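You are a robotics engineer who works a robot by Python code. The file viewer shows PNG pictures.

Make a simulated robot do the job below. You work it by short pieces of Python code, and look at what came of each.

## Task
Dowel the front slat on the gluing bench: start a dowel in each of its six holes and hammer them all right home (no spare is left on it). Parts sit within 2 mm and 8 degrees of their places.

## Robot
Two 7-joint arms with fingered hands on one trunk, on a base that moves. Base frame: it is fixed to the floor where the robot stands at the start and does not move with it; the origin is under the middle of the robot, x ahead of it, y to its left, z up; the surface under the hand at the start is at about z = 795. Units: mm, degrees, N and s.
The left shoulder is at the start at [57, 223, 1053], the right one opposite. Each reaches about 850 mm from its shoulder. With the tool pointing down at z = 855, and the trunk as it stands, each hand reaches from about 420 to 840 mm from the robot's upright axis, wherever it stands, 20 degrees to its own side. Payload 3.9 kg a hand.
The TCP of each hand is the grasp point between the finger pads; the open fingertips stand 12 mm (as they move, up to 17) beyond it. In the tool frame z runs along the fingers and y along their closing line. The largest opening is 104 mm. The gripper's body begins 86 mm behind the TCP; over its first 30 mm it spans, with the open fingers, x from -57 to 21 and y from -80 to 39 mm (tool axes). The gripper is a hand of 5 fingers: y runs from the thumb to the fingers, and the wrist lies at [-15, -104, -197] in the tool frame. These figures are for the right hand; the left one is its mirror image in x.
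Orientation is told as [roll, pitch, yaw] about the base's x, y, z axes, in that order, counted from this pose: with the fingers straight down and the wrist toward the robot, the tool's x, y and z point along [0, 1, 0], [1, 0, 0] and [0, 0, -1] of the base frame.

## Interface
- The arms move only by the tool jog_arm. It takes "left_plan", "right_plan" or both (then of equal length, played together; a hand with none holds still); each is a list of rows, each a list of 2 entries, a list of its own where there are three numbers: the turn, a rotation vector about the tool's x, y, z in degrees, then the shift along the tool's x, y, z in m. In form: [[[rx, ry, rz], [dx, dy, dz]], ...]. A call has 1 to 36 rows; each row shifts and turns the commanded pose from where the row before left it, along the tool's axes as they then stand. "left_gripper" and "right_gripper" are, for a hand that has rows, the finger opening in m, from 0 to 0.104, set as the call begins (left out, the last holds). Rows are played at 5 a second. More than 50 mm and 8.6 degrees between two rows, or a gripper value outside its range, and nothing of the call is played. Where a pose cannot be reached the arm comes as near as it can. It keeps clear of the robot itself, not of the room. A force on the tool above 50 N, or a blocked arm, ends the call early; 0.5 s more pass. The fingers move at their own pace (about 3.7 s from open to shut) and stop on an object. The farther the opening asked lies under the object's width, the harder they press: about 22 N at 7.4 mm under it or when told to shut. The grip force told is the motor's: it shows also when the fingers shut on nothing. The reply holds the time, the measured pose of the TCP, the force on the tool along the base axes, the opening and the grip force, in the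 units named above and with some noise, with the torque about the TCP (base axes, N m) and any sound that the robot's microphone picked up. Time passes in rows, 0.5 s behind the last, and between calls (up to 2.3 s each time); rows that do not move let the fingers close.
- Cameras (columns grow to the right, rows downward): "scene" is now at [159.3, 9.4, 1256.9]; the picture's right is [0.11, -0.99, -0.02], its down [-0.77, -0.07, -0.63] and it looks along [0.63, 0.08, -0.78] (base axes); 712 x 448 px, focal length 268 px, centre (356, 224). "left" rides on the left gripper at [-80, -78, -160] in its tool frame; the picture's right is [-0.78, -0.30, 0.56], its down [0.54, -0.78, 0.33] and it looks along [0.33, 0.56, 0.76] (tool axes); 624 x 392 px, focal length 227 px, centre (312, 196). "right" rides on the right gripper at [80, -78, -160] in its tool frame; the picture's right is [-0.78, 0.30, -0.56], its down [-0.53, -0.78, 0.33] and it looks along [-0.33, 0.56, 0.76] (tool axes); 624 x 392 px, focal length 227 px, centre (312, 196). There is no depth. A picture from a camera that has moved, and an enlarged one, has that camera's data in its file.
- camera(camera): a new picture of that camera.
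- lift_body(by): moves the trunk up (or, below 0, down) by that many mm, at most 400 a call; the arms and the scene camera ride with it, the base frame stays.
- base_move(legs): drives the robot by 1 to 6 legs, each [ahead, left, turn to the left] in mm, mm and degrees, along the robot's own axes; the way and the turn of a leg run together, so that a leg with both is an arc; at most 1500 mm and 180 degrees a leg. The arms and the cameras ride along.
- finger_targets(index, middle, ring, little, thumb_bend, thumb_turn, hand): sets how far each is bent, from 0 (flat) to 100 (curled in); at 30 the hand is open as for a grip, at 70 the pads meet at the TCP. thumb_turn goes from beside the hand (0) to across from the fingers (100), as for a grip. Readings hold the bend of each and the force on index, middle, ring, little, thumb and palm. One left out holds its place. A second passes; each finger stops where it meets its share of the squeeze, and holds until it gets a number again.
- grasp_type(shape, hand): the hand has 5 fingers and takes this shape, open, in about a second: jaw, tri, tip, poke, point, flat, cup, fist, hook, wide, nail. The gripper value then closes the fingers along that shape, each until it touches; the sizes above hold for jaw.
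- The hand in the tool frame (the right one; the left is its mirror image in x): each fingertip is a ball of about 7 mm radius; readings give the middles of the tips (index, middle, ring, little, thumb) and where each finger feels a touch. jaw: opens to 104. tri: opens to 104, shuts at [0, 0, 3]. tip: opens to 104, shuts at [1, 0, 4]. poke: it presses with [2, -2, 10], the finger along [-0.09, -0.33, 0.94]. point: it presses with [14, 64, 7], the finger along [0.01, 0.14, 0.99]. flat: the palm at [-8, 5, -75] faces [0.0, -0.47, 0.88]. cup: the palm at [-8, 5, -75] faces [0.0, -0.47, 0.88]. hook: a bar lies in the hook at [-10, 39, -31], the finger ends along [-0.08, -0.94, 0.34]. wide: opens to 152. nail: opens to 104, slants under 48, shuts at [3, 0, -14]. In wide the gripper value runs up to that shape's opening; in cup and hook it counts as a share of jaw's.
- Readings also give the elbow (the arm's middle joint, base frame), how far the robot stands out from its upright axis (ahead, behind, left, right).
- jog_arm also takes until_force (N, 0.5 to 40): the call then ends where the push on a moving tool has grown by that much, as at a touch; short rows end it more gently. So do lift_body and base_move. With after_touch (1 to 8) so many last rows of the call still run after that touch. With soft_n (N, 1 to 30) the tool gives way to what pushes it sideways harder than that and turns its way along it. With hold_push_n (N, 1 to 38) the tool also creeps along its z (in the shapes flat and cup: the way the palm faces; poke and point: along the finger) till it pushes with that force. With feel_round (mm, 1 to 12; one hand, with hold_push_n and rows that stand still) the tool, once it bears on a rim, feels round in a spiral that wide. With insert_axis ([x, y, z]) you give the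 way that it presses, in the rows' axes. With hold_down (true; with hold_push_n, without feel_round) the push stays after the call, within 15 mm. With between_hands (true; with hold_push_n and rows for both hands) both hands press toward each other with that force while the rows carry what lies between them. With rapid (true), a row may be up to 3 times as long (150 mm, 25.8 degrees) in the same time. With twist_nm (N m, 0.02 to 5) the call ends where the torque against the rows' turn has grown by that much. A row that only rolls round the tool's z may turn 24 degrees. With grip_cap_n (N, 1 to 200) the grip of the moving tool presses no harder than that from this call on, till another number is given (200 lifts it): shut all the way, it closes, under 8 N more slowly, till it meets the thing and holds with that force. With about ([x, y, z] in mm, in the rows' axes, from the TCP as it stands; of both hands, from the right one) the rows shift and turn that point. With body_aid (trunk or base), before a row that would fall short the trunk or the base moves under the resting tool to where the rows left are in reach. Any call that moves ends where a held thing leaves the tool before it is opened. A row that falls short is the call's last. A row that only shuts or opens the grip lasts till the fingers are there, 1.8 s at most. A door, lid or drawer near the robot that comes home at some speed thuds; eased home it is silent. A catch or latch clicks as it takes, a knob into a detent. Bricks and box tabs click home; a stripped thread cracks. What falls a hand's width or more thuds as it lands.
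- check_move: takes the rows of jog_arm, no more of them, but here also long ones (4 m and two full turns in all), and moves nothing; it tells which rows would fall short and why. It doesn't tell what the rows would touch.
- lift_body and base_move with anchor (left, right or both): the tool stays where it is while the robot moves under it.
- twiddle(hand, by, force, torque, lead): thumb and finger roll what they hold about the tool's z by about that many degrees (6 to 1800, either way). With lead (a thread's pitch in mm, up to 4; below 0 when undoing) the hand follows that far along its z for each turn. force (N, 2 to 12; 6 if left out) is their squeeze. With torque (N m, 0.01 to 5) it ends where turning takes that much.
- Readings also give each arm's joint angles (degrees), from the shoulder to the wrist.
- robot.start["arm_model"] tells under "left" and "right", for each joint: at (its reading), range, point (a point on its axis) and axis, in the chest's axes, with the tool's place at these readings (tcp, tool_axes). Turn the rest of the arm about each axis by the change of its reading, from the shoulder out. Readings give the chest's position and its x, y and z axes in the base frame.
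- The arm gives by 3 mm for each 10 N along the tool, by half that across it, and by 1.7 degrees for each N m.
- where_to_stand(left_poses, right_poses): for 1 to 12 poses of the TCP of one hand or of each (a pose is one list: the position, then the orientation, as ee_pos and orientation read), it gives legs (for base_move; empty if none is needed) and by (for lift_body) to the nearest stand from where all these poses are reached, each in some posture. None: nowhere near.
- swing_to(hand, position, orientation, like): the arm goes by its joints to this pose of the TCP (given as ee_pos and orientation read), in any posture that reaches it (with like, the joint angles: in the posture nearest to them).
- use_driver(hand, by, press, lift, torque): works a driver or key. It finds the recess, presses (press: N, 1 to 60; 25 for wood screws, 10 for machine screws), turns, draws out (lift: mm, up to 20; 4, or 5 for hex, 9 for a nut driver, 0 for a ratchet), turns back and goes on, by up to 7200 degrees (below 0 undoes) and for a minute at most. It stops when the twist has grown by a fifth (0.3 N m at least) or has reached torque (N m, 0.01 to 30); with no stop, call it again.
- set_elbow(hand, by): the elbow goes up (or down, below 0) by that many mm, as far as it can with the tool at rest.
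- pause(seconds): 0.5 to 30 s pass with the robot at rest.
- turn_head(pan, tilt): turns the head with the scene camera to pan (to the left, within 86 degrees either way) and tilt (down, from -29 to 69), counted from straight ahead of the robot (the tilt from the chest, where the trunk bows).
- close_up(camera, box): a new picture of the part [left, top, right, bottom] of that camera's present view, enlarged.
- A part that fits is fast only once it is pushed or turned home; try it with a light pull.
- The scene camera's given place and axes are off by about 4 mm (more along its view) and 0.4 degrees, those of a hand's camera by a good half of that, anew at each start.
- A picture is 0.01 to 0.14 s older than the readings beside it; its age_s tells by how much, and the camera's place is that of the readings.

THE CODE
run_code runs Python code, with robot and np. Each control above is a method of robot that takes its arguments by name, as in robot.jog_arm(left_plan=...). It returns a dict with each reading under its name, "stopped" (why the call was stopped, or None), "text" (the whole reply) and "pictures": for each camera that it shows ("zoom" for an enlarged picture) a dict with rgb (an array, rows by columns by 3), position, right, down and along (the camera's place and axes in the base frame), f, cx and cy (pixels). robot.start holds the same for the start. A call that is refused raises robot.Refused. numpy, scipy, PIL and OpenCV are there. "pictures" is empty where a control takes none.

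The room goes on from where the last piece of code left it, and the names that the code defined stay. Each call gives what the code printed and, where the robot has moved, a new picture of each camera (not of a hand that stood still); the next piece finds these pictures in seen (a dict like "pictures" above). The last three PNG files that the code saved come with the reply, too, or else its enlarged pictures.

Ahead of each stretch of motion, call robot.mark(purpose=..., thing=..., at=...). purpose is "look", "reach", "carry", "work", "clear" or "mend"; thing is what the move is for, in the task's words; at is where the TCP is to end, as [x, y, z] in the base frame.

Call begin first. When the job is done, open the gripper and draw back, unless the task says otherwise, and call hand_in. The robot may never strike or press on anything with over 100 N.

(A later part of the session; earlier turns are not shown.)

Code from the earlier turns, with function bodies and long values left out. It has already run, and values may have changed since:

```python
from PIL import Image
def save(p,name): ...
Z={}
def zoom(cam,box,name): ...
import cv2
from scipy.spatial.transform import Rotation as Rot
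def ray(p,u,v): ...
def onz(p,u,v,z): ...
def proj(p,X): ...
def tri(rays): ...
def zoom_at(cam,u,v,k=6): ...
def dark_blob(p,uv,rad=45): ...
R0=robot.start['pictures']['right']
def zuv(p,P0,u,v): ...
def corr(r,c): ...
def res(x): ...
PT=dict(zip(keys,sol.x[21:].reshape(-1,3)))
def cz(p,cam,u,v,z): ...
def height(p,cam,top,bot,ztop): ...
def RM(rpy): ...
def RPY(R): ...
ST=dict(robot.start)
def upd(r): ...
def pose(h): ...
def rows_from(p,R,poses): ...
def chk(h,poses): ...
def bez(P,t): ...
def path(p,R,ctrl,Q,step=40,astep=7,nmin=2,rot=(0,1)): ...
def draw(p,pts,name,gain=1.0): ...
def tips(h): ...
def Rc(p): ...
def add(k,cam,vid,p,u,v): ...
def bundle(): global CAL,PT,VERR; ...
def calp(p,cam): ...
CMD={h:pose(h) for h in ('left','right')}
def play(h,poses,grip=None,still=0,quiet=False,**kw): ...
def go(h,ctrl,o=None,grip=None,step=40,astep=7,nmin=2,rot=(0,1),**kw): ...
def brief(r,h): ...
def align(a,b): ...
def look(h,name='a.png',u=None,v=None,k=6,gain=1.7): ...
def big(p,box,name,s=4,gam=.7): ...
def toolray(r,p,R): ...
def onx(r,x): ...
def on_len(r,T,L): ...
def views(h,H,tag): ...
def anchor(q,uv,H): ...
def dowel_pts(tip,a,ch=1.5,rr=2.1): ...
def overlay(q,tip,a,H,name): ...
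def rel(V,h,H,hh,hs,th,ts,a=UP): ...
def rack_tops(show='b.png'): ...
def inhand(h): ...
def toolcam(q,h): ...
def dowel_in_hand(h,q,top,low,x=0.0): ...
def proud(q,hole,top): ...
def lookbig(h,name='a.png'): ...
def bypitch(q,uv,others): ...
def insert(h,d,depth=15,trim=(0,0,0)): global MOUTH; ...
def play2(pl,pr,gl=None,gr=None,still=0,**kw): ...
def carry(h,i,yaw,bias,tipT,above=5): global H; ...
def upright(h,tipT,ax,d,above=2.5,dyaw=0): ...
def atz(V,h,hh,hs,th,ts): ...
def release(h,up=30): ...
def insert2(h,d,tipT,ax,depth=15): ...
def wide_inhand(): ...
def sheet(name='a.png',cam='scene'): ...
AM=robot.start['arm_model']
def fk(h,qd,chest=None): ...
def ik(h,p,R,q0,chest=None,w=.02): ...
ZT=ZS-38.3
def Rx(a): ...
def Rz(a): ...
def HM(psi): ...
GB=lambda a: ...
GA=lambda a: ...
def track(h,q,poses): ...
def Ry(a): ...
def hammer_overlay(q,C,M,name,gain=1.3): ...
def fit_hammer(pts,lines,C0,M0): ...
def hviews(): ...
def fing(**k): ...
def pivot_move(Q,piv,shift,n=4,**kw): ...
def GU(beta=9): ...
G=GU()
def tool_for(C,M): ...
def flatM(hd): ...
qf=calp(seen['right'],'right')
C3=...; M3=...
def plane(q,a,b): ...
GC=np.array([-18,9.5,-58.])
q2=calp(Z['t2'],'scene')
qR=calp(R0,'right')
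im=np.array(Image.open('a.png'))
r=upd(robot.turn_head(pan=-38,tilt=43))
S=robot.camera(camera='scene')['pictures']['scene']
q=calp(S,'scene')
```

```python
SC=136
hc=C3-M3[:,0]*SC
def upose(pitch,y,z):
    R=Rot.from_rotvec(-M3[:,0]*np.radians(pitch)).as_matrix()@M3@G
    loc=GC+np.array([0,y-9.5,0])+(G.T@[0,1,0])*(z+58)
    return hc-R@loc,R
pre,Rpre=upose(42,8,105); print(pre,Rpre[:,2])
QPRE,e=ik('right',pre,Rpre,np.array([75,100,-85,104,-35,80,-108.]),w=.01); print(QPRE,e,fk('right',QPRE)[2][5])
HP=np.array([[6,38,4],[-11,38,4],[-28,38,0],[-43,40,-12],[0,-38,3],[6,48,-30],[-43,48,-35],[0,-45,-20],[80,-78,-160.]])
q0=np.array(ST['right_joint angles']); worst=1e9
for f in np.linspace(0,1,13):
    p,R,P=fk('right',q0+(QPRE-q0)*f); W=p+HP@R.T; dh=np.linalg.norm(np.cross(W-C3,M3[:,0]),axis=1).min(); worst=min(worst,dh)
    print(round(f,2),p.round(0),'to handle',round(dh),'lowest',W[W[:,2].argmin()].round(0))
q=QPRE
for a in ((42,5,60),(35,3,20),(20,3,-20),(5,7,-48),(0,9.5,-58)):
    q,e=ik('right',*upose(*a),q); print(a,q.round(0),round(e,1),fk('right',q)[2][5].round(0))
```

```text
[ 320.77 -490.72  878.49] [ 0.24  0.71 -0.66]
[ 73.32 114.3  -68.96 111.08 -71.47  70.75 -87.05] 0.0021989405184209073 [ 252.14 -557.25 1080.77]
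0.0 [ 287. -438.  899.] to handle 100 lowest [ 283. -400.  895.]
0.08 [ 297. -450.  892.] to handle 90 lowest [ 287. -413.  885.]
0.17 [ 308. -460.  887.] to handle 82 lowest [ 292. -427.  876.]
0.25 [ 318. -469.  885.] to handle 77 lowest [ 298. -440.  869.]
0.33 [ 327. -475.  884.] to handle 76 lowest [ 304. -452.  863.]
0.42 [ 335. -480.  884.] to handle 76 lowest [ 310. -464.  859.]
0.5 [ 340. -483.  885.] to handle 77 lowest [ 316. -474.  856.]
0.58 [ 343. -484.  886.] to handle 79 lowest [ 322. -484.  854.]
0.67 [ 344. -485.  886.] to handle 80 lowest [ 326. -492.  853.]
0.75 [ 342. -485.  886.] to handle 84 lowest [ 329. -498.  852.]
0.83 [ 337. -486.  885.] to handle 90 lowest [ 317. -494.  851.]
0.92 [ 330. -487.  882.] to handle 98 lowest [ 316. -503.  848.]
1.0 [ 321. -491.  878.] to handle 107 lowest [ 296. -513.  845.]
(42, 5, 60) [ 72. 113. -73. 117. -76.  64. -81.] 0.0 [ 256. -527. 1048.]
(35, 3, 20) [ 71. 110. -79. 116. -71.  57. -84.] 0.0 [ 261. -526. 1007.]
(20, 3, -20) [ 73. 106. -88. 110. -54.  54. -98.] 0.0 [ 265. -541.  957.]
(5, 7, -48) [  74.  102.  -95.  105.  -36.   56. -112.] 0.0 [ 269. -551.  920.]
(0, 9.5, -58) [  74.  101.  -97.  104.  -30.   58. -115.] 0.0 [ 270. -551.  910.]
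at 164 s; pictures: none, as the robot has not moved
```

```python
pU,RU=upose(0,9.5,-58)
robot.mark(purpose='reach',thing='hammer',at=[float(x) for x in pU])
pre,Rpre=upose(42,6,80); QPRE,e=ik('right',pre,Rpre,QPRE,w=.01)
r=upd(robot.swing_to(hand='right',position=[float(x) for x in pre],orientation=[float(x) for x in RPY(Rpre)],like=[float(x) for x in QPRE])); brief(r,'right'); print(r['right_joint angles'])
CMD['right']=(pre,Rpre)
assert not r['stopped'] and np.linalg.norm(pose('right')[0]-pre)<5
ps=[upose(*a) for a in ((41.5,6,74),(40,5,58),(37,4,40),(34,3,22),(31,3,8),(30,3,2))]
r=play('right',ps,still=1); print(r['right_fingertips'],r['right_joint angles'])
def hviews():
    Z['h4']=robot.camera(camera='right')['pictures']['right']; hammer_overlay(calp(Z['h4'],'right'),C3,M3,'a.png',1.2)
    Z['h5']=zoom_at('scene',425,225,k=3.5); hammer_overlay(calp(Z['h5'],'scene'),C3,M3,'b.png',1.3)
hviews()
```

```text
t 168.5 stopped None pos [323.0, -473.5, 860.3] ori [17.7, 46.4, -85.2] F [0.5, -0.2, -0.1] M [-0.01, -0.02, 0.04] w 60.3 gf 0.0 ff [0.0, 0.0, 0.0, 0.1, 0.0, 0.0]
[70.1, 114.5, -69.8, 114.7, -72.6, 65.6, -84.4]
t 170.4 stopped None pos [330.1, -420.1, 802.6] ori [20.5, 57.9, -81.5] F [0.3, -0.1, 0.0] M [0.01, -0.03, -0.01] w 60.3 gf 0.1 ff [0.0, 0.0, 0.0, 0.0, 0.1, 0.0]
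   err [-0.12  0.6  -1.38]
[[6.1, 37.9, 2.8], [-11.7, 37.9, 4.2], [-27.8, 37.7, 0.1], [-42.1, 41.5, -11.8], [-1.1, -39.5, 2.6]] [68.5, 109.2, -80.8, 114.9, -65.7, 53.7, -88.4]
at 170 s; pictures: scene, right, a.png, b.png
```

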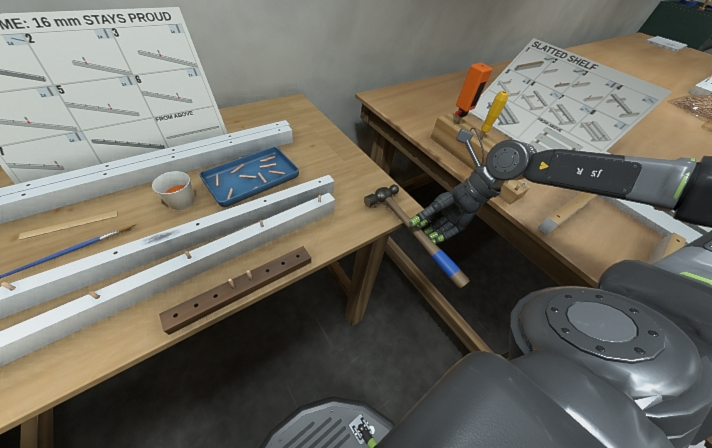

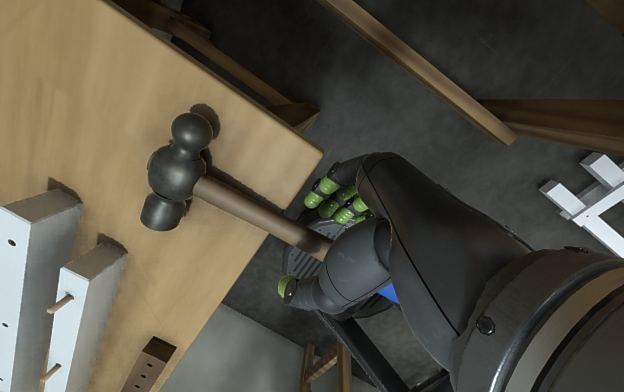

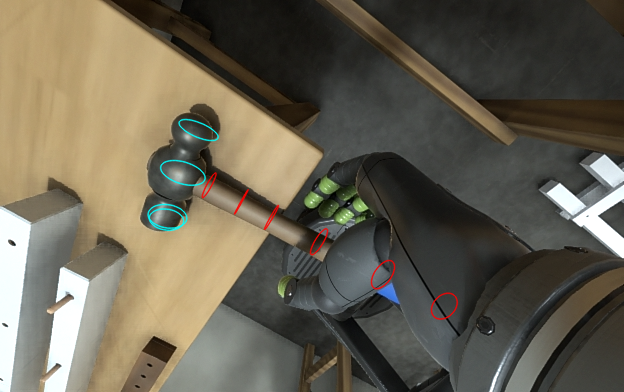

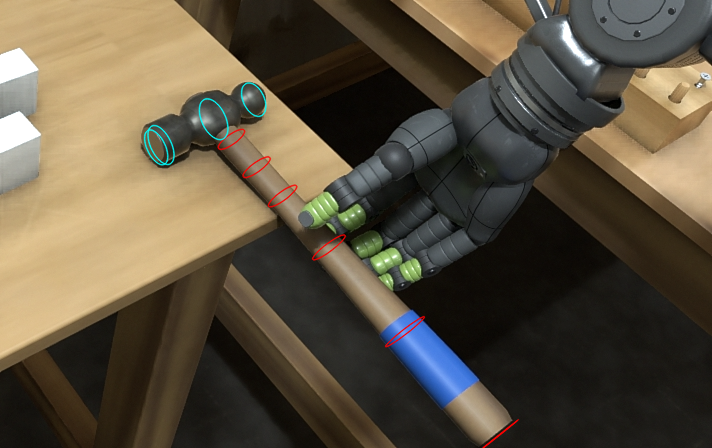

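```python
qh=calp(Z['h4'],'right'); qs=calp(Z['h5'],'scene')
C4,M4=fit_hammer([(ray(qs,156,147),(0,50,0)),(ray(qs,252,98),(0,-37,0)),(ray(qh,191,131),(0,-37,0)),(ray(qh,176,172),(0,0,0))],[ray(qs,232,143),ray(qs,326,247),ray(qs,398,323),ray(qs,497,428),ray(qh,200,188),ray(qh,270,219),ray(qh,322,246)],C3,M3)
print('edge',onz(qh,324,152,ZT),onz(qh,218,303,ZT))
C3,M3=C4,M4; SC=137; hc=C3-M3[:,0]*SC
pU,RU=upose(0,10,-56)
for t in ([15,38,4],[15,45,-30],[15,0,-25],[24,-10,-90],[9,-38,4]): print(t,(pU+RU@np.array(t,float)).round(0))
ps=[upose(*a) for a in ((28,3,-4),(22,3,-17),(15,4,-31),(8,6,-43),(3,8.5,-52),(0,10,-56))]
r=play('right',ps,still=2); print(r['right_fingertips'],r['right_joint angles'])
hviews()
```

```text
C [ 440.75 -417.76  812.26] heading -0.7 incline -6.2 face dir [ 0.02  1.   -0.04] rms 1.13
edge [ 356.46 -486.17  797.5 ] [ 368.26 -288.59  797.5 ]
[15, 38, 4] [ 351. -364.  772.]
[15, 45, -30] [ 345. -398.  766.]
[15, 0, -25] [ 341. -391.  810.]
[24, -10, -90] [ 338. -456.  823.]
[9, -38, 4] [ 336. -360.  847.]
t 172.8 stopped None pos [331.0, -362.6, 807.3] ori [76.6, 83.3, -23.2] F [0.5, -0.7, 0.6] M [0.01, 0.0, 0.0] w 60.3 gf 0.0 ff [0.0, 0.0, 0.0, 0.0, 0.0, 0.0]
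    right_mean force : [0.13, 0.15, -0.06]
   err [-0.05  0.98 -0.93]
[[6.1, 37.9, 2.8], [-11.7, 37.9, 4.2], [-27.8, 37.7, 0.1], [-42.1, 41.5, -11.8], [-1.1, -39.5, 2.6]] [72.0, 101.8, -94.3, 105.2, -31.0, 57.5, -114.9]
at 173 s; pictures: scene, right, a.png, b.png
```

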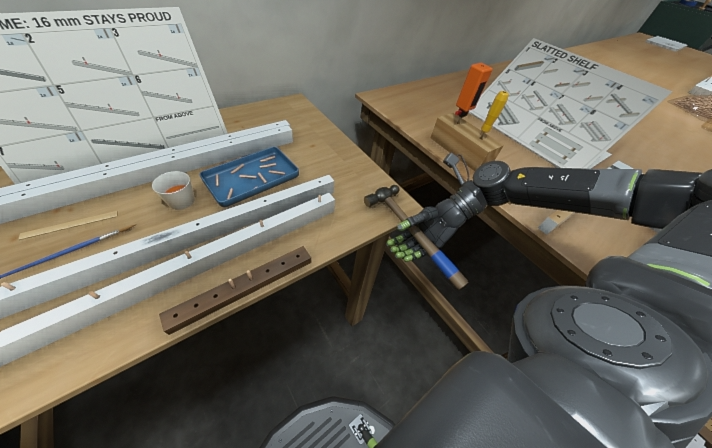

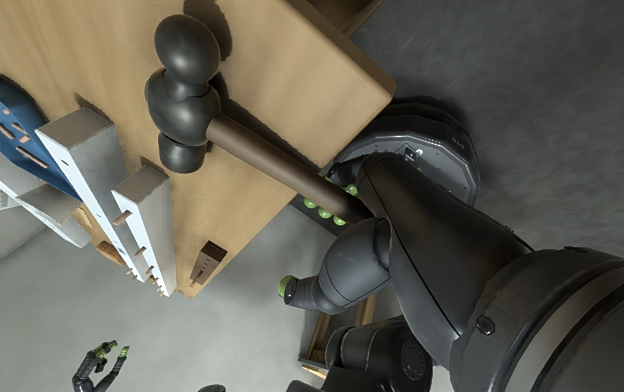

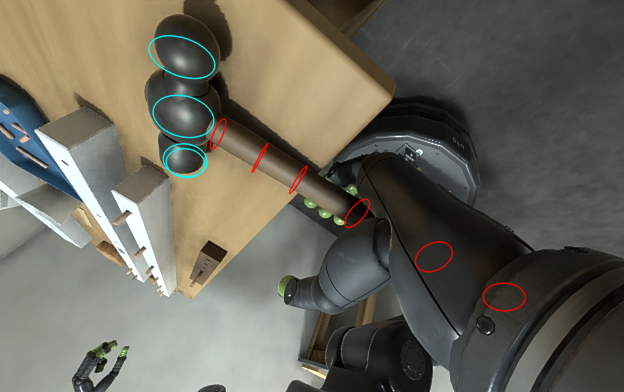

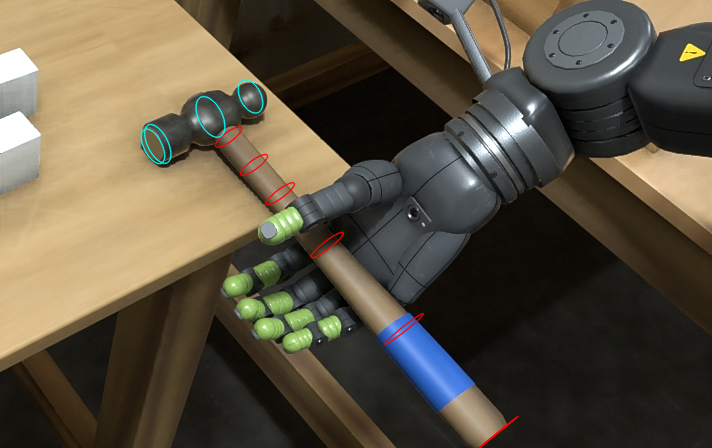

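```python
import inspect
hviews(); print(ST['text']); Image.fromarray(robot.camera(camera='scene')['pictures']['scene']['rgb']).save('c.png')
```

```text
time_s: 172.8
left_ee_pos: [494.1, 398.4, 1001.6]
left_orientation: [0.1, -0.1, -29.9]
left_ft_force: [0.5, 0.1, 0.2]
left_mean force: [0.23, 0.12, -0.33]
left_moment: [0.02, 0.03, -0.03]
left_gripper_width: 19.9
left_finger_force: 0.0
left_shape: tri
left_bend: [62.0, 62.0, 95.0, 96.0, 63.0, 100.0]
left_finger forces: [0.0, 0.0, 0.0, 0.0, 0.0, 0.0]
left_fingertips: [[-8.7, 17.2, 4.3], [8.7, 17.0, 3.9], [25.9, -7.0, -56.5], [37.4, -8.4, -62.8], [0.3, -18.4, 3.2]]
left_joint angles: [87.5, 74.5, -48.3, 95.9, 95.6, -83.7, -8.5]
left_elbow: [157.8, 536.5, 1046.3]
right_ee_pos: [331.0, -362.6, 807.3]
right_orientation: [76.6, 83.3, -23.2]
right_ft_force: [0.5, -0.7, 0.6]
right_mean force: [0.13, 0.15, -0.06]
right_moment: [0.01, 0.0, 0.0]
right_gripper_width: 60.3
right_finger_force: 0.0
right_shape: jaw
right_bend: [46.0, 47.0, 46.0, 46.0, 47.0, 100.0]
right_finger forces: [0.0, 0.0, 0.0, 0.0, 0.0, 0.0]
right_fingertips: [[6.1, 37.9, 2.8], [-11.7, 37.9, 4.2], [-27.8, 37.7, 0.1], [-42.1, 41.5, -11.8], [-1.1, -39.5, 2.6]]
right_joint angles: [72.0, 101.8, -94.3, 105.2, -31.0, 57.5, -114.9]
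right_elbow: [12.9, -548.0, 1076.8]
right joints allow a turn about the tool's z of: [90.0, -40.0]
trunk travel left (down, up): [-177.0, 214.0]
robot x, y, heading: [-1.2, 1.8, 0.0]
stands out: [551.0, 423.0, 601.0, 613.0]
chest position: [17.7, 0.9, 1059.6]
chest axes: [[0.9867, 0.0, -0.1627], [0.0, 1.0, 0.0002], [0.1627, -0.0002, 0.9867]]
head pan, tilt: [-38.0, 43.0]
at 173 s; pictures: a.png, b.png, c.png
```

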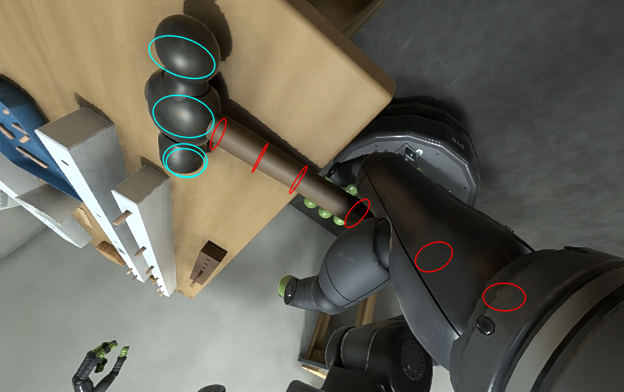

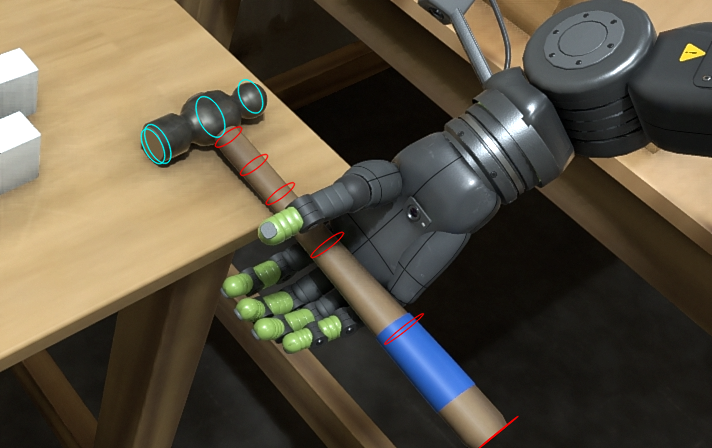

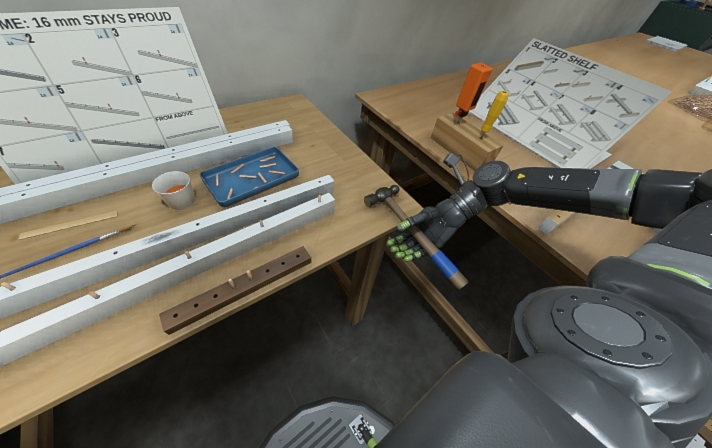

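```python
robot.mark(purpose='reach',thing='hammer',at=[331,-363,808])
r=fing(index=100,middle=100,ring=100,little=100)
r=upd(robot.pause(seconds=1.0)); brief(r,'right'); print(r['right_fingertips'],r['right_bend'])
hviews()
```

```text
t 174.1 stopped None pos [330.8, -362.3, 807.3] ori [77.2, 83.4, -22.5] F [-0.1, 0.7, -0.1] M [0.02, -0.03, -0.03] w 24.3 gf 0.7 ff [0.0, 0.1, 0.0, 0.5, 0.1, 0.0]
    right_mean force : [0.23, -0.1, -0.3]
    right_touch : [None, None, None, [-48.4, 12.4, -60.9], None]
[[6.9, -0.7, -5.7], [-10.7, 1.4, -10.3], [-26.4, -0.4, -11.4], [-40.4, 3.4, -14.3], [0.4, -38.9, 2.6]] [75.0, 75.0, 75.0, 72.0, 55.0, 100.0]
t 175.1 stopped None pos [330.8, -362.3, 807.2] ori [77.2, 83.4, -22.5] F [-0.1, 0.6, -2.1] M [0.02, -0.05, 0.01] w 20.3 gf 0.0 ff [0.1, 0.1, 0.0, 0.7, 0.0, 0.0]
    right_mean force : [-0.24, 0.3, -0.55]
    right_touch : [None, None, None, [-44.8, 7.3, -55.9], None]
[[3.8, -16.9, -25.0], [-10.3, -19.6, -36.8], [-23.3, -21.2, -35.8], [-34.5, -14.2, -25.4], [0.4, -38.9, 2.6]] [85.0, 90.0, 87.0, 80.0, 39.0, 100.0]
at 175 s; pictures: scene, right, a.png, b.png
```

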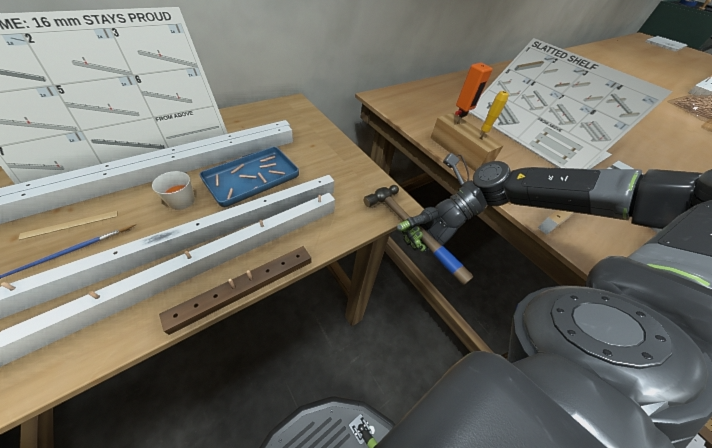

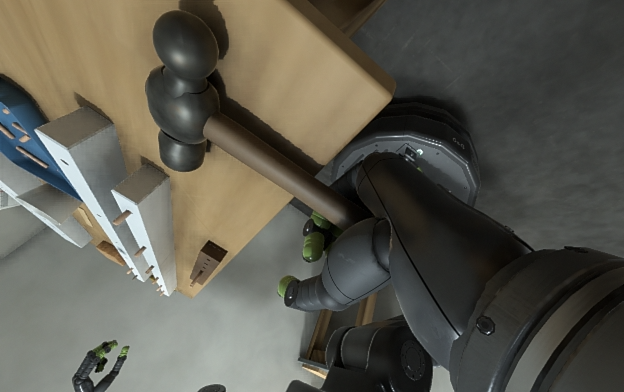

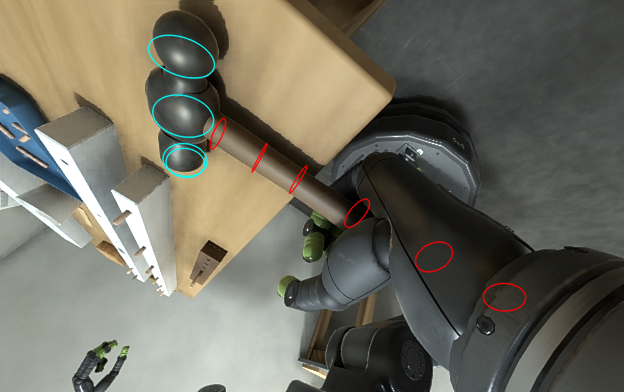

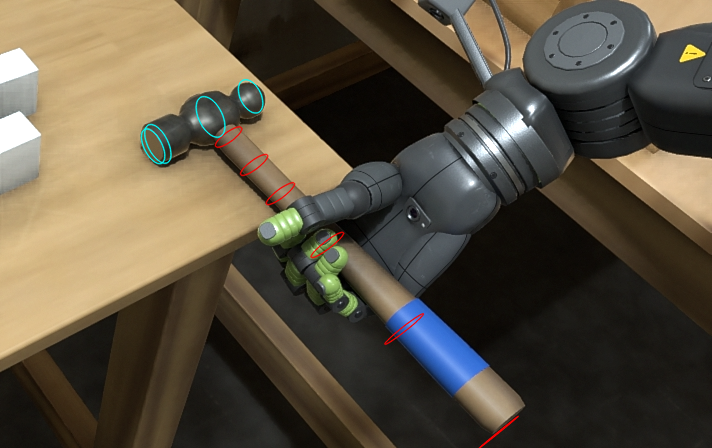

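```python
r=fing(thumb_bend=55,thumb_turn=100)
r=upd(robot.pause(seconds=0.6)); brief(r,'right'); print(r['right_fingertips'],r['right_bend'])
hviews()
```

```text
t 176.5 stopped None pos [330.7, -362.3, 807.2] ori [77.2, 83.2, -22.5] F [0.8, 0.3, -1.4] M [0.05, -0.03, -0.01] w 31.3 gf 0.6 ff [0.0, 0.4, 0.1, 0.7, 0.1, 0.0]
    right_mean force : [0.15, 0.23, -0.51]
    right_touch : [None, [-9.9, -4.3, -52.0], None, [-44.2, 8.1, -55.7], None]
[[4.0, -15.8, -42.5], [-10.4, -11.6, -53.3], [-24.5, -18.4, -54.6], [-32.7, -14.5, -24.3], [-0.4, -28.6, 2.9]] [92.0, 97.0, 95.0, 80.0, 44.0, 100.0]
t 177.1 stopped None pos [331.0, -362.2, 808.6] ori [76.8, 83.1, -22.8] F [-0.6, 0.7, 0.4] M [-0.02, -0.13, 0.01] w 37.8 gf 5.0 ff [0.0, 5.6, 0.1, 4.5, 0.0, 0.1]
    right_mean force : [-0.13, 0.22, 0.35]
    right_touch : [None, [-10.0, -3.9, -54.5], None, [-44.6, 10.3, -59.0], None]
[[4.0, -13.9, -47.7], [-10.0, -8.6, -55.4], [-24.7, -14.3, -58.6], [-33.1, -13.5, -23.9], [-0.4, -28.6, 2.9]] [94.0, 99.0, 98.0, 80.0, 45.0, 100.0]
at 177 s; pictures: scene, right, a.png, b.png
```

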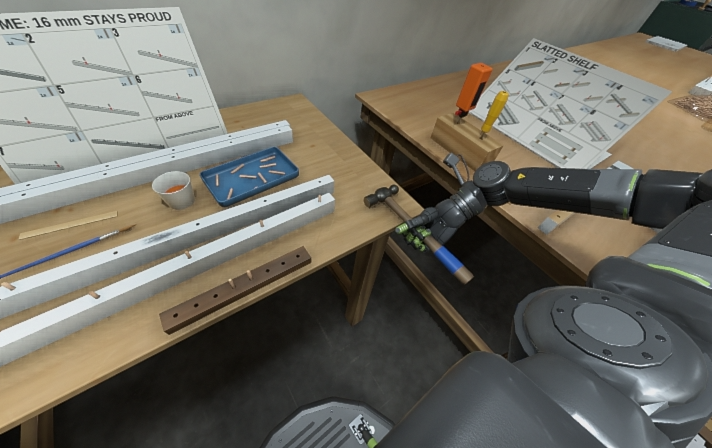

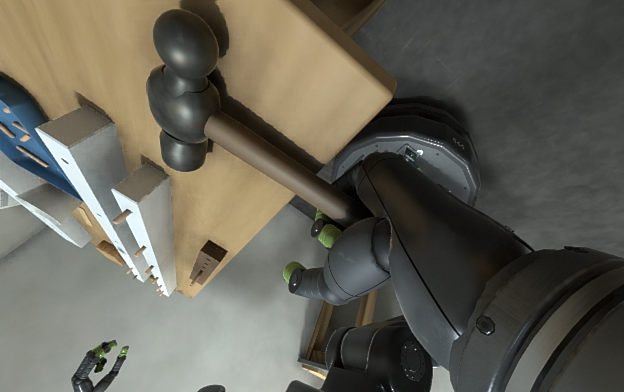

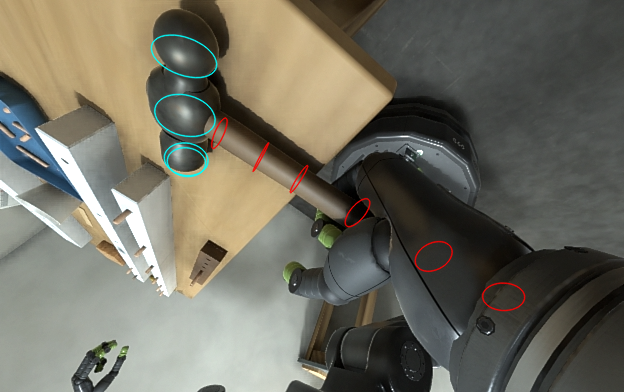

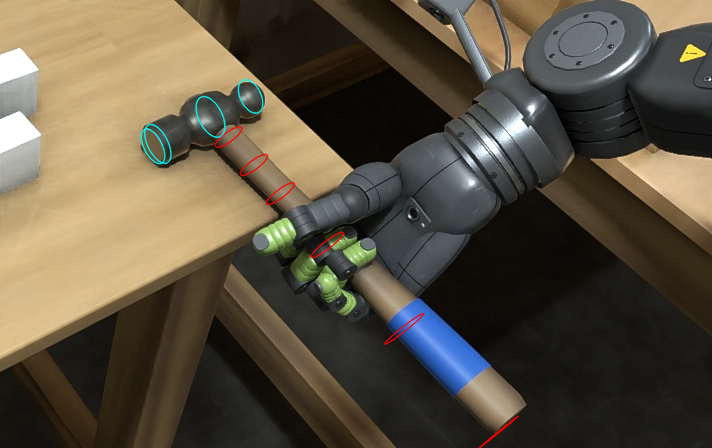

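```python
r=fing(thumb_bend=85)
r=upd(robot.pause(seconds=1.0)); brief(r,'right'); print(r['right_fingertips'],r['right_bend'])
hviews()
```

```text
t 178.4 stopped None pos [331.8, -362.5, 809.1] ori [76.3, 81.9, -23.3] F [-0.5, 1.4, 6.4] M [-0.33, -0.62, 0.02] w 37.1 gf 21.7 ff [9.8, 9.2, 6.4, 18.2, 0.1, 0.0]
    right_mean force : [-0.31, 0.35, 2.48]
    right_touch : [[4.8, -1.0, -53.7], [-9.4, -1.8, -56.1], [-26.3, -4.5, -58.5], [-48.6, 10.0, -61.0], None]
[[4.3, -6.1, -56.0], [-9.3, -7.4, -58.2], [-25.3, -9.5, -63.4], [-32.9, -11.7, -23.3], [2.0, 11.3, -7.3]] [99.0, 100.0, 100.0, 79.0, 82.0, 99.0]
t 179.4 stopped None pos [331.9, -362.1, 809.5] ori [78.1, 82.0, -21.5] F [-0.1, 1.2, 4.6] M [-0.38, -0.52, 0.13] w 37.9 gf 15.9 ff [10.1, 6.7, 2.6, 13.1, 0.0, 0.1]
    right_mean force : [-0.08, 1.38, 5.53]
    right_touch : [[5.9, -0.9, -53.0], [-10.0, -1.4, -56.1], [-28.2, -3.6, -64.6], [-48.1, 9.9, -62.1], None]
[[6.2, -5.2, -58.4], [-9.3, -7.4, -58.2], [-26.6, -8.2, -65.7], [-34.3, -11.9, -23.1], [4.3, 11.8, -8.1]] [100.0, 100.0, 100.0, 79.0, 82.0, 98.0]
at 179 s; pictures: scene, a.png, b.png
```

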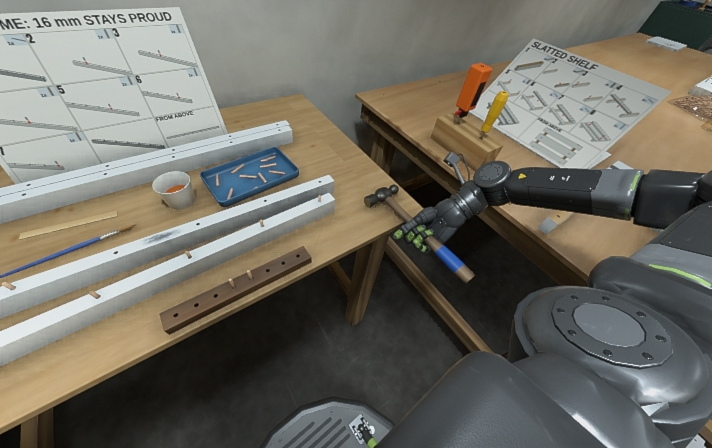

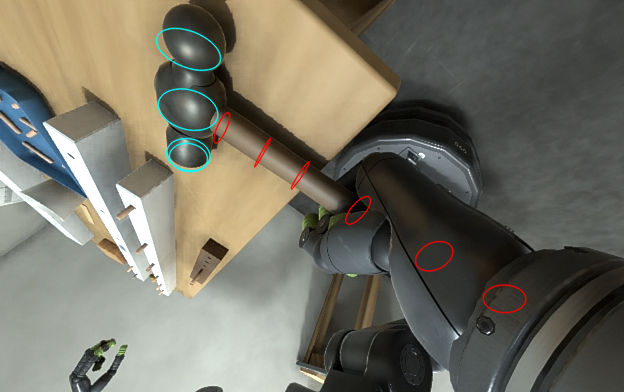

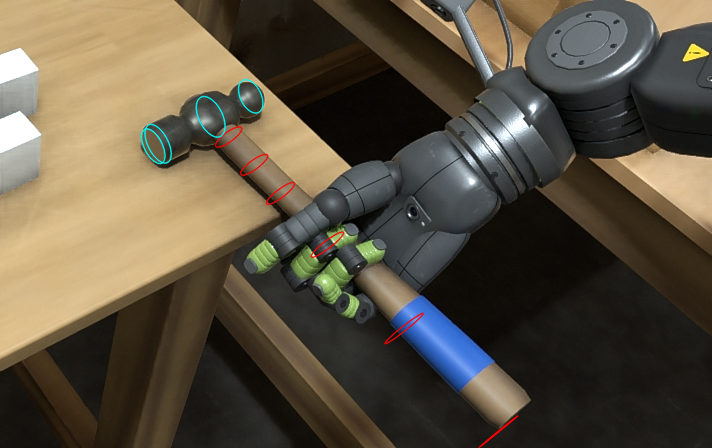

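```python
r=fing(thumb_bend=100)
p,R=CMD['right']
robot.mark(purpose='carry',thing='hammer',at=list(p+[0,0,60]))
print(chk('right',[(p+[0,0,60],R)]))
r=go('right',[p+[0,0,60]],step=14,still=2); print(r['right_fingertips'],r['right_bend'])
hviews()
```

```text
t 180.8 stopped None pos [331.9, -362.4, 809.5] ori [78.3, 82.1, -21.4] F [0.4, 1.5, 4.5] M [-0.27, -0.53, 0.06] w 35.5 gf 16.3 ff [12.8, 6.1, 1.7, 12.4, 0.0, 0.0]
    right_mean force : [0.24, 1.46, 5.18]
    right_touch : [[4.6, -1.5, -53.9], [-7.3, -2.2, -56.8], [-27.8, -5.3, -63.1], [-47.9, 9.8, -63.7], None]
[[6.2, -5.2, -58.4], [-7.4, -6.6, -58.4], [-26.9, -10.3, -64.4], [-32.9, -13.9, -22.0], [5.7, 15.4, -11.7]] [100.0, 100.0, 100.0, 80.0, 84.0, 95.0]
every row is in reach
right fingertips at the last pose, as now bent (base frame): [[326.0, -423.0, 873.0], [313.0, -421.0, 874.0], [293.0, -424.0, 876.0], [294.0, -382.0, 877.0], [337.0, -379.0, 852.0]]
t 183.7 stopped None pos [330.6, -362.5, 867.3] ori [81.0, 83.9, -18.9] F [1.2, -0.2, -3.6] M [0.22, 0.29, -0.03] w 34.3 gf 11.7 ff [15.2, 0.1, 8.2, 1.1, 0.1, 0.0]
    right_mean force : [0.19, 0.02, -3.59]
    right_touch : [[11.3, 20.0, -53.4], None, [-25.1, -4.8, -58.9], [-46.0, 7.6, -60.7], None]
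   err [-0.45  1.08 -0.93]
[[5.1, -2.4, -57.9], [-12.6, -6.5, -52.9], [-24.3, -11.1, -60.3], [-31.3, -16.1, -27.3], [5.8, 17.9, -13.0]] [99.0, 97.0, 98.0, 82.0, 86.0, 95.0]
at 184 s; pictures: scene, right, a.png, b.png
```

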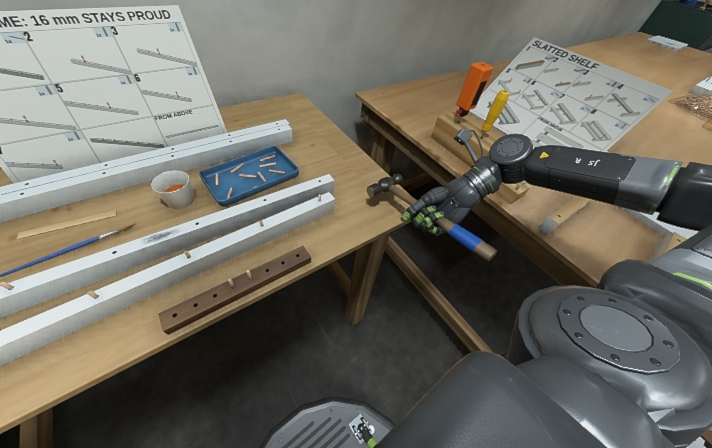

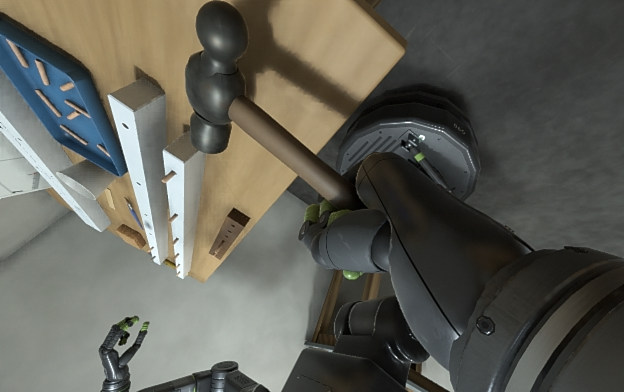

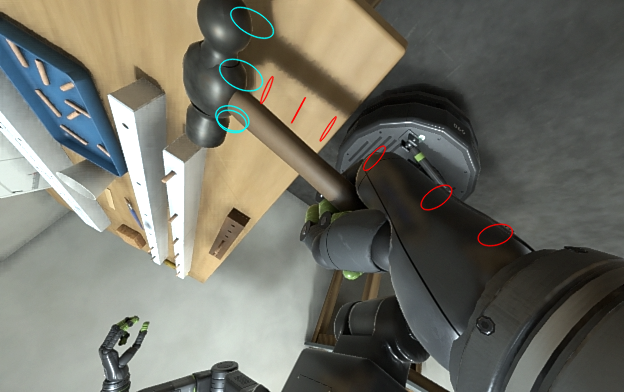

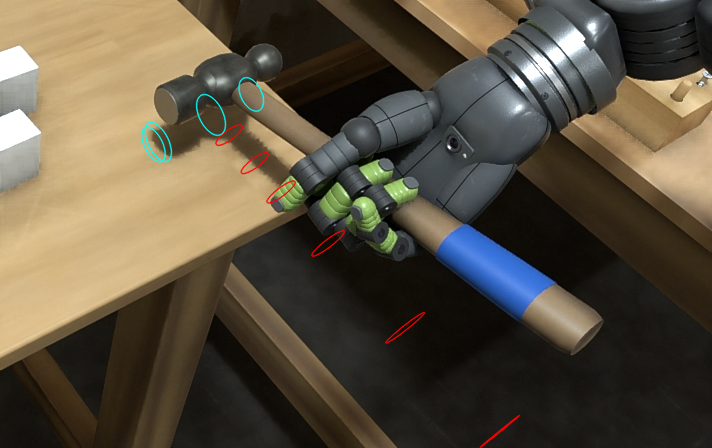

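```python
qh=calp(Z['h4'],'right'); qs=calp(Z['h5'],'scene')
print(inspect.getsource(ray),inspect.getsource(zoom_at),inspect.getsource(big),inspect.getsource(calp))
C4,M4=fit_hammer([(ray(qs,167,106),(0,50,0)),(ray(qs,264,62),(0,-37,0)),(ray(qs,587,336),(-268,0,0)),(ray(qh,222,27),(0,-37,0)),(ray(qh,215,76),(0,0,0))],[ray(qh,250,114),ray(qh,330,185),ray(qs,280,120)],C3,M3)
p,R=pose('right')
print('in tool C',R.T@(C4-p),'\nM',R.T@M4)
hammer_overlay(qh,C4,M4,'a.png',1.2); hammer_overlay(qs,C4,M4,'b.png',1.2)
Image.fromarray(robot.camera(camera='right')['pictures']['right']['rgb']).save('c.png')
```

```text
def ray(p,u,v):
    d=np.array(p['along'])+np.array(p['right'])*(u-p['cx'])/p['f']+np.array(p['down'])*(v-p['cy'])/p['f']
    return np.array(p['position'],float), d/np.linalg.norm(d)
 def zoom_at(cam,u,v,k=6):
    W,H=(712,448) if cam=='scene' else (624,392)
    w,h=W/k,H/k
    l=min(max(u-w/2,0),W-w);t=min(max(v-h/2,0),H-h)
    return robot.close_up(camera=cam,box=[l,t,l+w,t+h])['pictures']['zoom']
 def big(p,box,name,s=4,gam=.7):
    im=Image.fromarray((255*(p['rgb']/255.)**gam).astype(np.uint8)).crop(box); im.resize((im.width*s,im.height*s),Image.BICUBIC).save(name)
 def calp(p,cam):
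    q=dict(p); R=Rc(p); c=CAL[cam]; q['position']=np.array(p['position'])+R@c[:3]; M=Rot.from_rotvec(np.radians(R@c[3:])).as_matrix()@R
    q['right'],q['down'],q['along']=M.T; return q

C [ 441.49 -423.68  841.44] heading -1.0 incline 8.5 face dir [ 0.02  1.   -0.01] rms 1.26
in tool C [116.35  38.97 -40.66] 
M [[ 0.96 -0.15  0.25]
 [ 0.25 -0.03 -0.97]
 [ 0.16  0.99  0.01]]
at 184 s; pictures: a.png, b.png, c.png
```

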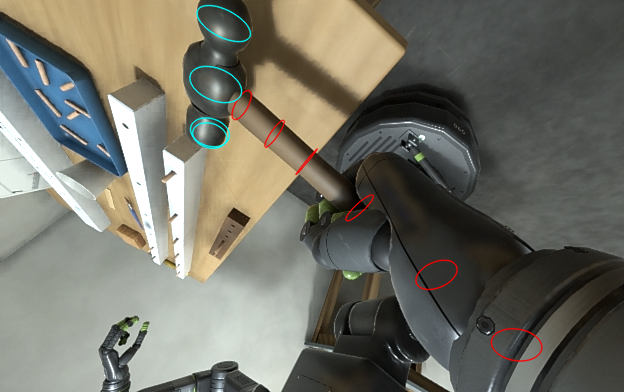

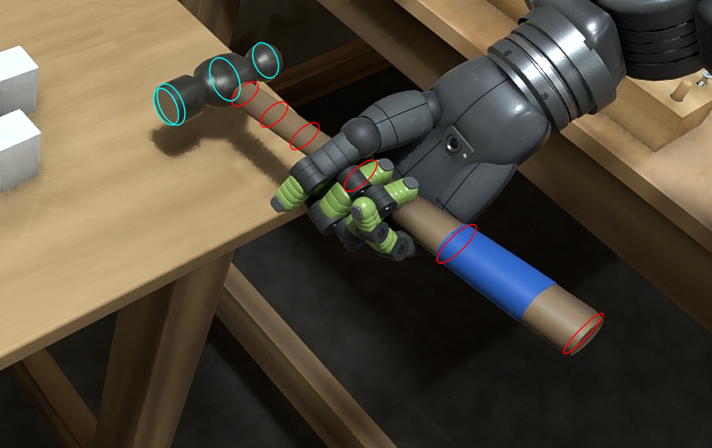

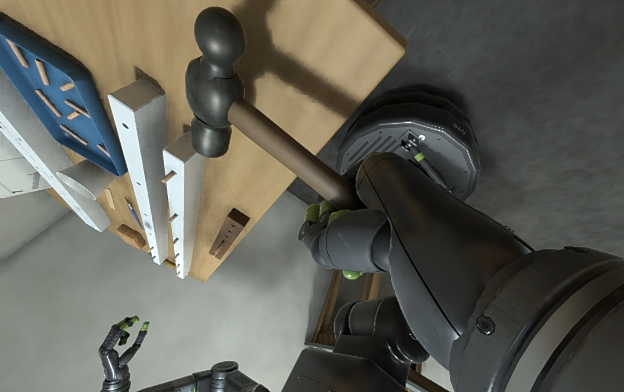

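```python
ims=[]
for i in range(6):
    r=robot.camera(camera='right'); ims.append(r['pictures']['right']['rgb'][:260,130:400]); print(r.get('time_s'),r.get('right_bend'),r.get('right_finger forces'),r.get('right_ft_force'),r.get('right_orientation'))
Image.fromarray(np.vstack([np.hstack(ims[:3]),np.hstack(ims[3:])])).save('a.png')
```

```text
None None None None None
None None None None None
None None None None None
None None None None None
None None None None None
None None None None None
at 184 s; pictures: a.png
```

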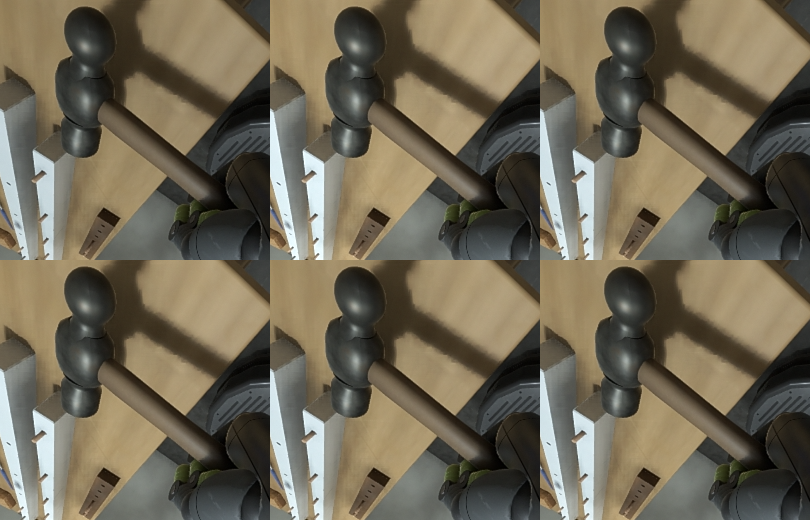

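```python
ims=[]
for i in range(2):
    r=upd(robot.pause(seconds=0.5)); brief(r,'right'); print(r['right_fingertips'],r['right_bend'])
    for j in range(3): ims.append(robot.camera(camera='right')['pictures']['right']['rgb'][:260,130:400])
Image.fromarray(np.vstack([np.hstack(ims[:3]),np.hstack(ims[3:])])).save('a.png')
z=zoom_at('scene',425,215,k=6); Image.fromarray(z['rgb']).save('b.png')
```

```text
t 184.8 stopped None pos [330.5, -362.6, 867.3] ori [81.0, 83.9, -18.9] F [-0.4, -0.1, -5.2] M [0.26, 0.33, 0.02] w 34.3 gf 11.8 ff [16.3, 0.1, 7.9, 0.0, 0.1, 0.0]
    right_mean force : [0.11, 0.07, -2.97]
    right_touch : [[11.7, 20.0, -54.5], None, [-23.2, -6.0, -60.7], None, None]
[[5.1, -2.4, -57.9], [-10.6, -7.4, -54.0], [-22.8, -11.0, -61.8], [-30.3, -15.3, -27.8], [5.8, 17.9, -13.0]] [99.0, 98.0, 100.0, 82.0, 86.0, 95.0]
t 185.7 stopped None pos [330.5, -362.6, 867.2] ori [80.9, 84.0, -18.9] F [-0.7, -0.7, -4.4] M [0.21, 0.33, -0.03] w 34.7 gf 10.0 ff [12.3, 1.0, 6.1, 0.0, 0.0, 0.1]
    right_mean force : [0.18, -0.02, -3.27]
    right_touch : [[11.9, 19.8, -56.3], [-10.9, -2.0, -59.9], [-25.0, -6.0, -65.6], None, None]
[[5.5, -2.2, -57.3], [-9.3, -8.3, -59.8], [-23.9, -10.7, -67.0], [-29.8, -17.4, -27.8], [7.1, 15.9, -13.5]] [99.0, 100.0, 100.0, 82.0, 87.0, 95.0]
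at 186 s; pictures: scene, a.png, b.png
```

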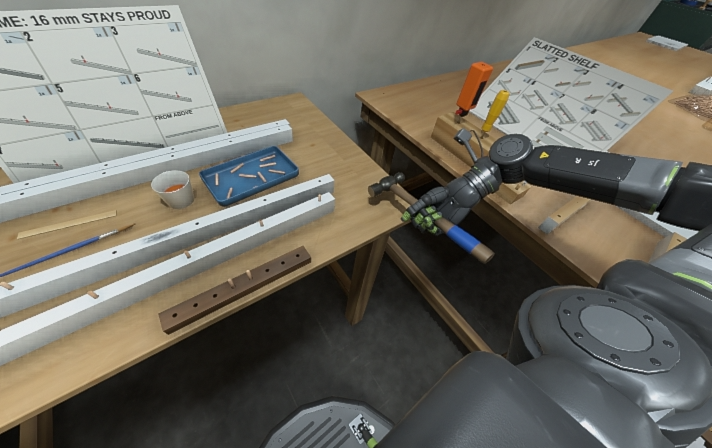

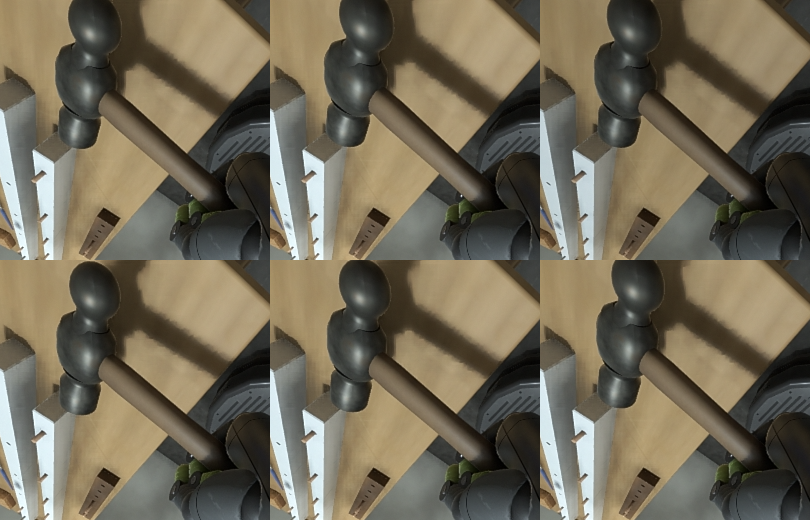

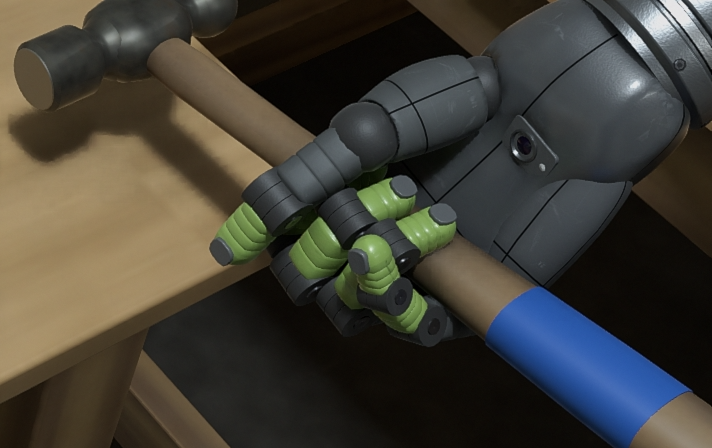

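```python
p,R=pose('right')
Ct=R.T@(C4-p); Mt=R.T@M4
def tool_for(C,M): R=M@Mt.T; return C-R@Ct,R
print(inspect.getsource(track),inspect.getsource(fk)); print(AM['right']['range'])
q=np.array(ST['right_joint angles'])
for psi in (40,50,60,70,80):
    out=[]; qq=q
    for i in (5,4,3,2,1,0):
        tp,tR=tool_for(PT[('h',i)]+[0,0,66],HM(psi)); qq,e=ik('right',tp,tR,qq); out.append((i,round(e,1),qq.round().astype(int).tolist()))
    print(psi,RPY(tR).round(),tp.round()); [print('    ',o) for o in out]
```

```text
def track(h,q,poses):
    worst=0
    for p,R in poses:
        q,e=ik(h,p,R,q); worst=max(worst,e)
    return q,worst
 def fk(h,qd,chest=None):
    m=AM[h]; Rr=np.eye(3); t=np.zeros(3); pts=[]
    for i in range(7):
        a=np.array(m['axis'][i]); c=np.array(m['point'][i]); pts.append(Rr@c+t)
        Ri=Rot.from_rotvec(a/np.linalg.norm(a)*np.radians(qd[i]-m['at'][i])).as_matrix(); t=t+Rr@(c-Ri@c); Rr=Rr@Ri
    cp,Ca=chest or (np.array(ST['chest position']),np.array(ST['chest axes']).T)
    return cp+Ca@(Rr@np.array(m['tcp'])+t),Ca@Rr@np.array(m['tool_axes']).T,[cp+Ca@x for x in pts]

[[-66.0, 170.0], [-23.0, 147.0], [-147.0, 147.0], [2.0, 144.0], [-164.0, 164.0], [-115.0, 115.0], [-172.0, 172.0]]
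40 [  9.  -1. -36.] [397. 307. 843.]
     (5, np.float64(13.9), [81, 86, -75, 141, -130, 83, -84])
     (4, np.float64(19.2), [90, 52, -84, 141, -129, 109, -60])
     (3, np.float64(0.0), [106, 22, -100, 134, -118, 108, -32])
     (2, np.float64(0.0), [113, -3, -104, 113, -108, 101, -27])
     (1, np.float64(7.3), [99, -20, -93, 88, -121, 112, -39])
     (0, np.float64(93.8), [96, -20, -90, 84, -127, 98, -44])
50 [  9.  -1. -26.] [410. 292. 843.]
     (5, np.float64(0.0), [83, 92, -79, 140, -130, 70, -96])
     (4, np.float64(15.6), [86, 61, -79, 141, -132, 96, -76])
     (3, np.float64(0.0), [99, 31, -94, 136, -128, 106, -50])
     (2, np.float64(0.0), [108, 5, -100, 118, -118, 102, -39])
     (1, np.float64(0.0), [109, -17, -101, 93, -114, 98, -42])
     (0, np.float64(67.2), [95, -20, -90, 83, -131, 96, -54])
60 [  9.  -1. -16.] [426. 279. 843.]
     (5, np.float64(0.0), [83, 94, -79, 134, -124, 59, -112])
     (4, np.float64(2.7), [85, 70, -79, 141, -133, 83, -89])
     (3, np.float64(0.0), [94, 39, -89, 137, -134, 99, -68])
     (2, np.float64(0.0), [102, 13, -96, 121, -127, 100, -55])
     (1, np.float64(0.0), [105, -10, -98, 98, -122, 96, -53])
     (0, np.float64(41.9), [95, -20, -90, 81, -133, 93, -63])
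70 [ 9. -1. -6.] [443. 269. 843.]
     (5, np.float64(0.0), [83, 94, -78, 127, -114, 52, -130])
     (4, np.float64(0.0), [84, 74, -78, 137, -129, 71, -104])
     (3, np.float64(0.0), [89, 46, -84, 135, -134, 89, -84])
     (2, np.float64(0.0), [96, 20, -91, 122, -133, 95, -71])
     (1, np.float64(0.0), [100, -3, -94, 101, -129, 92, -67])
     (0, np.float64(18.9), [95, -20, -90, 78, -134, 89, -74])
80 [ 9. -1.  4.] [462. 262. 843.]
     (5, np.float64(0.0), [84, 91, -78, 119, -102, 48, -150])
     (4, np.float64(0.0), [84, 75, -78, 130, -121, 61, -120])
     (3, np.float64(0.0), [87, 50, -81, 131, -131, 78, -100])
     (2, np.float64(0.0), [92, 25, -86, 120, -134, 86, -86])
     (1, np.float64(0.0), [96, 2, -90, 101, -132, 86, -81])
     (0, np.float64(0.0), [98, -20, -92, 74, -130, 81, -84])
at 186 s; pictures: none, as the robot has not moved
```

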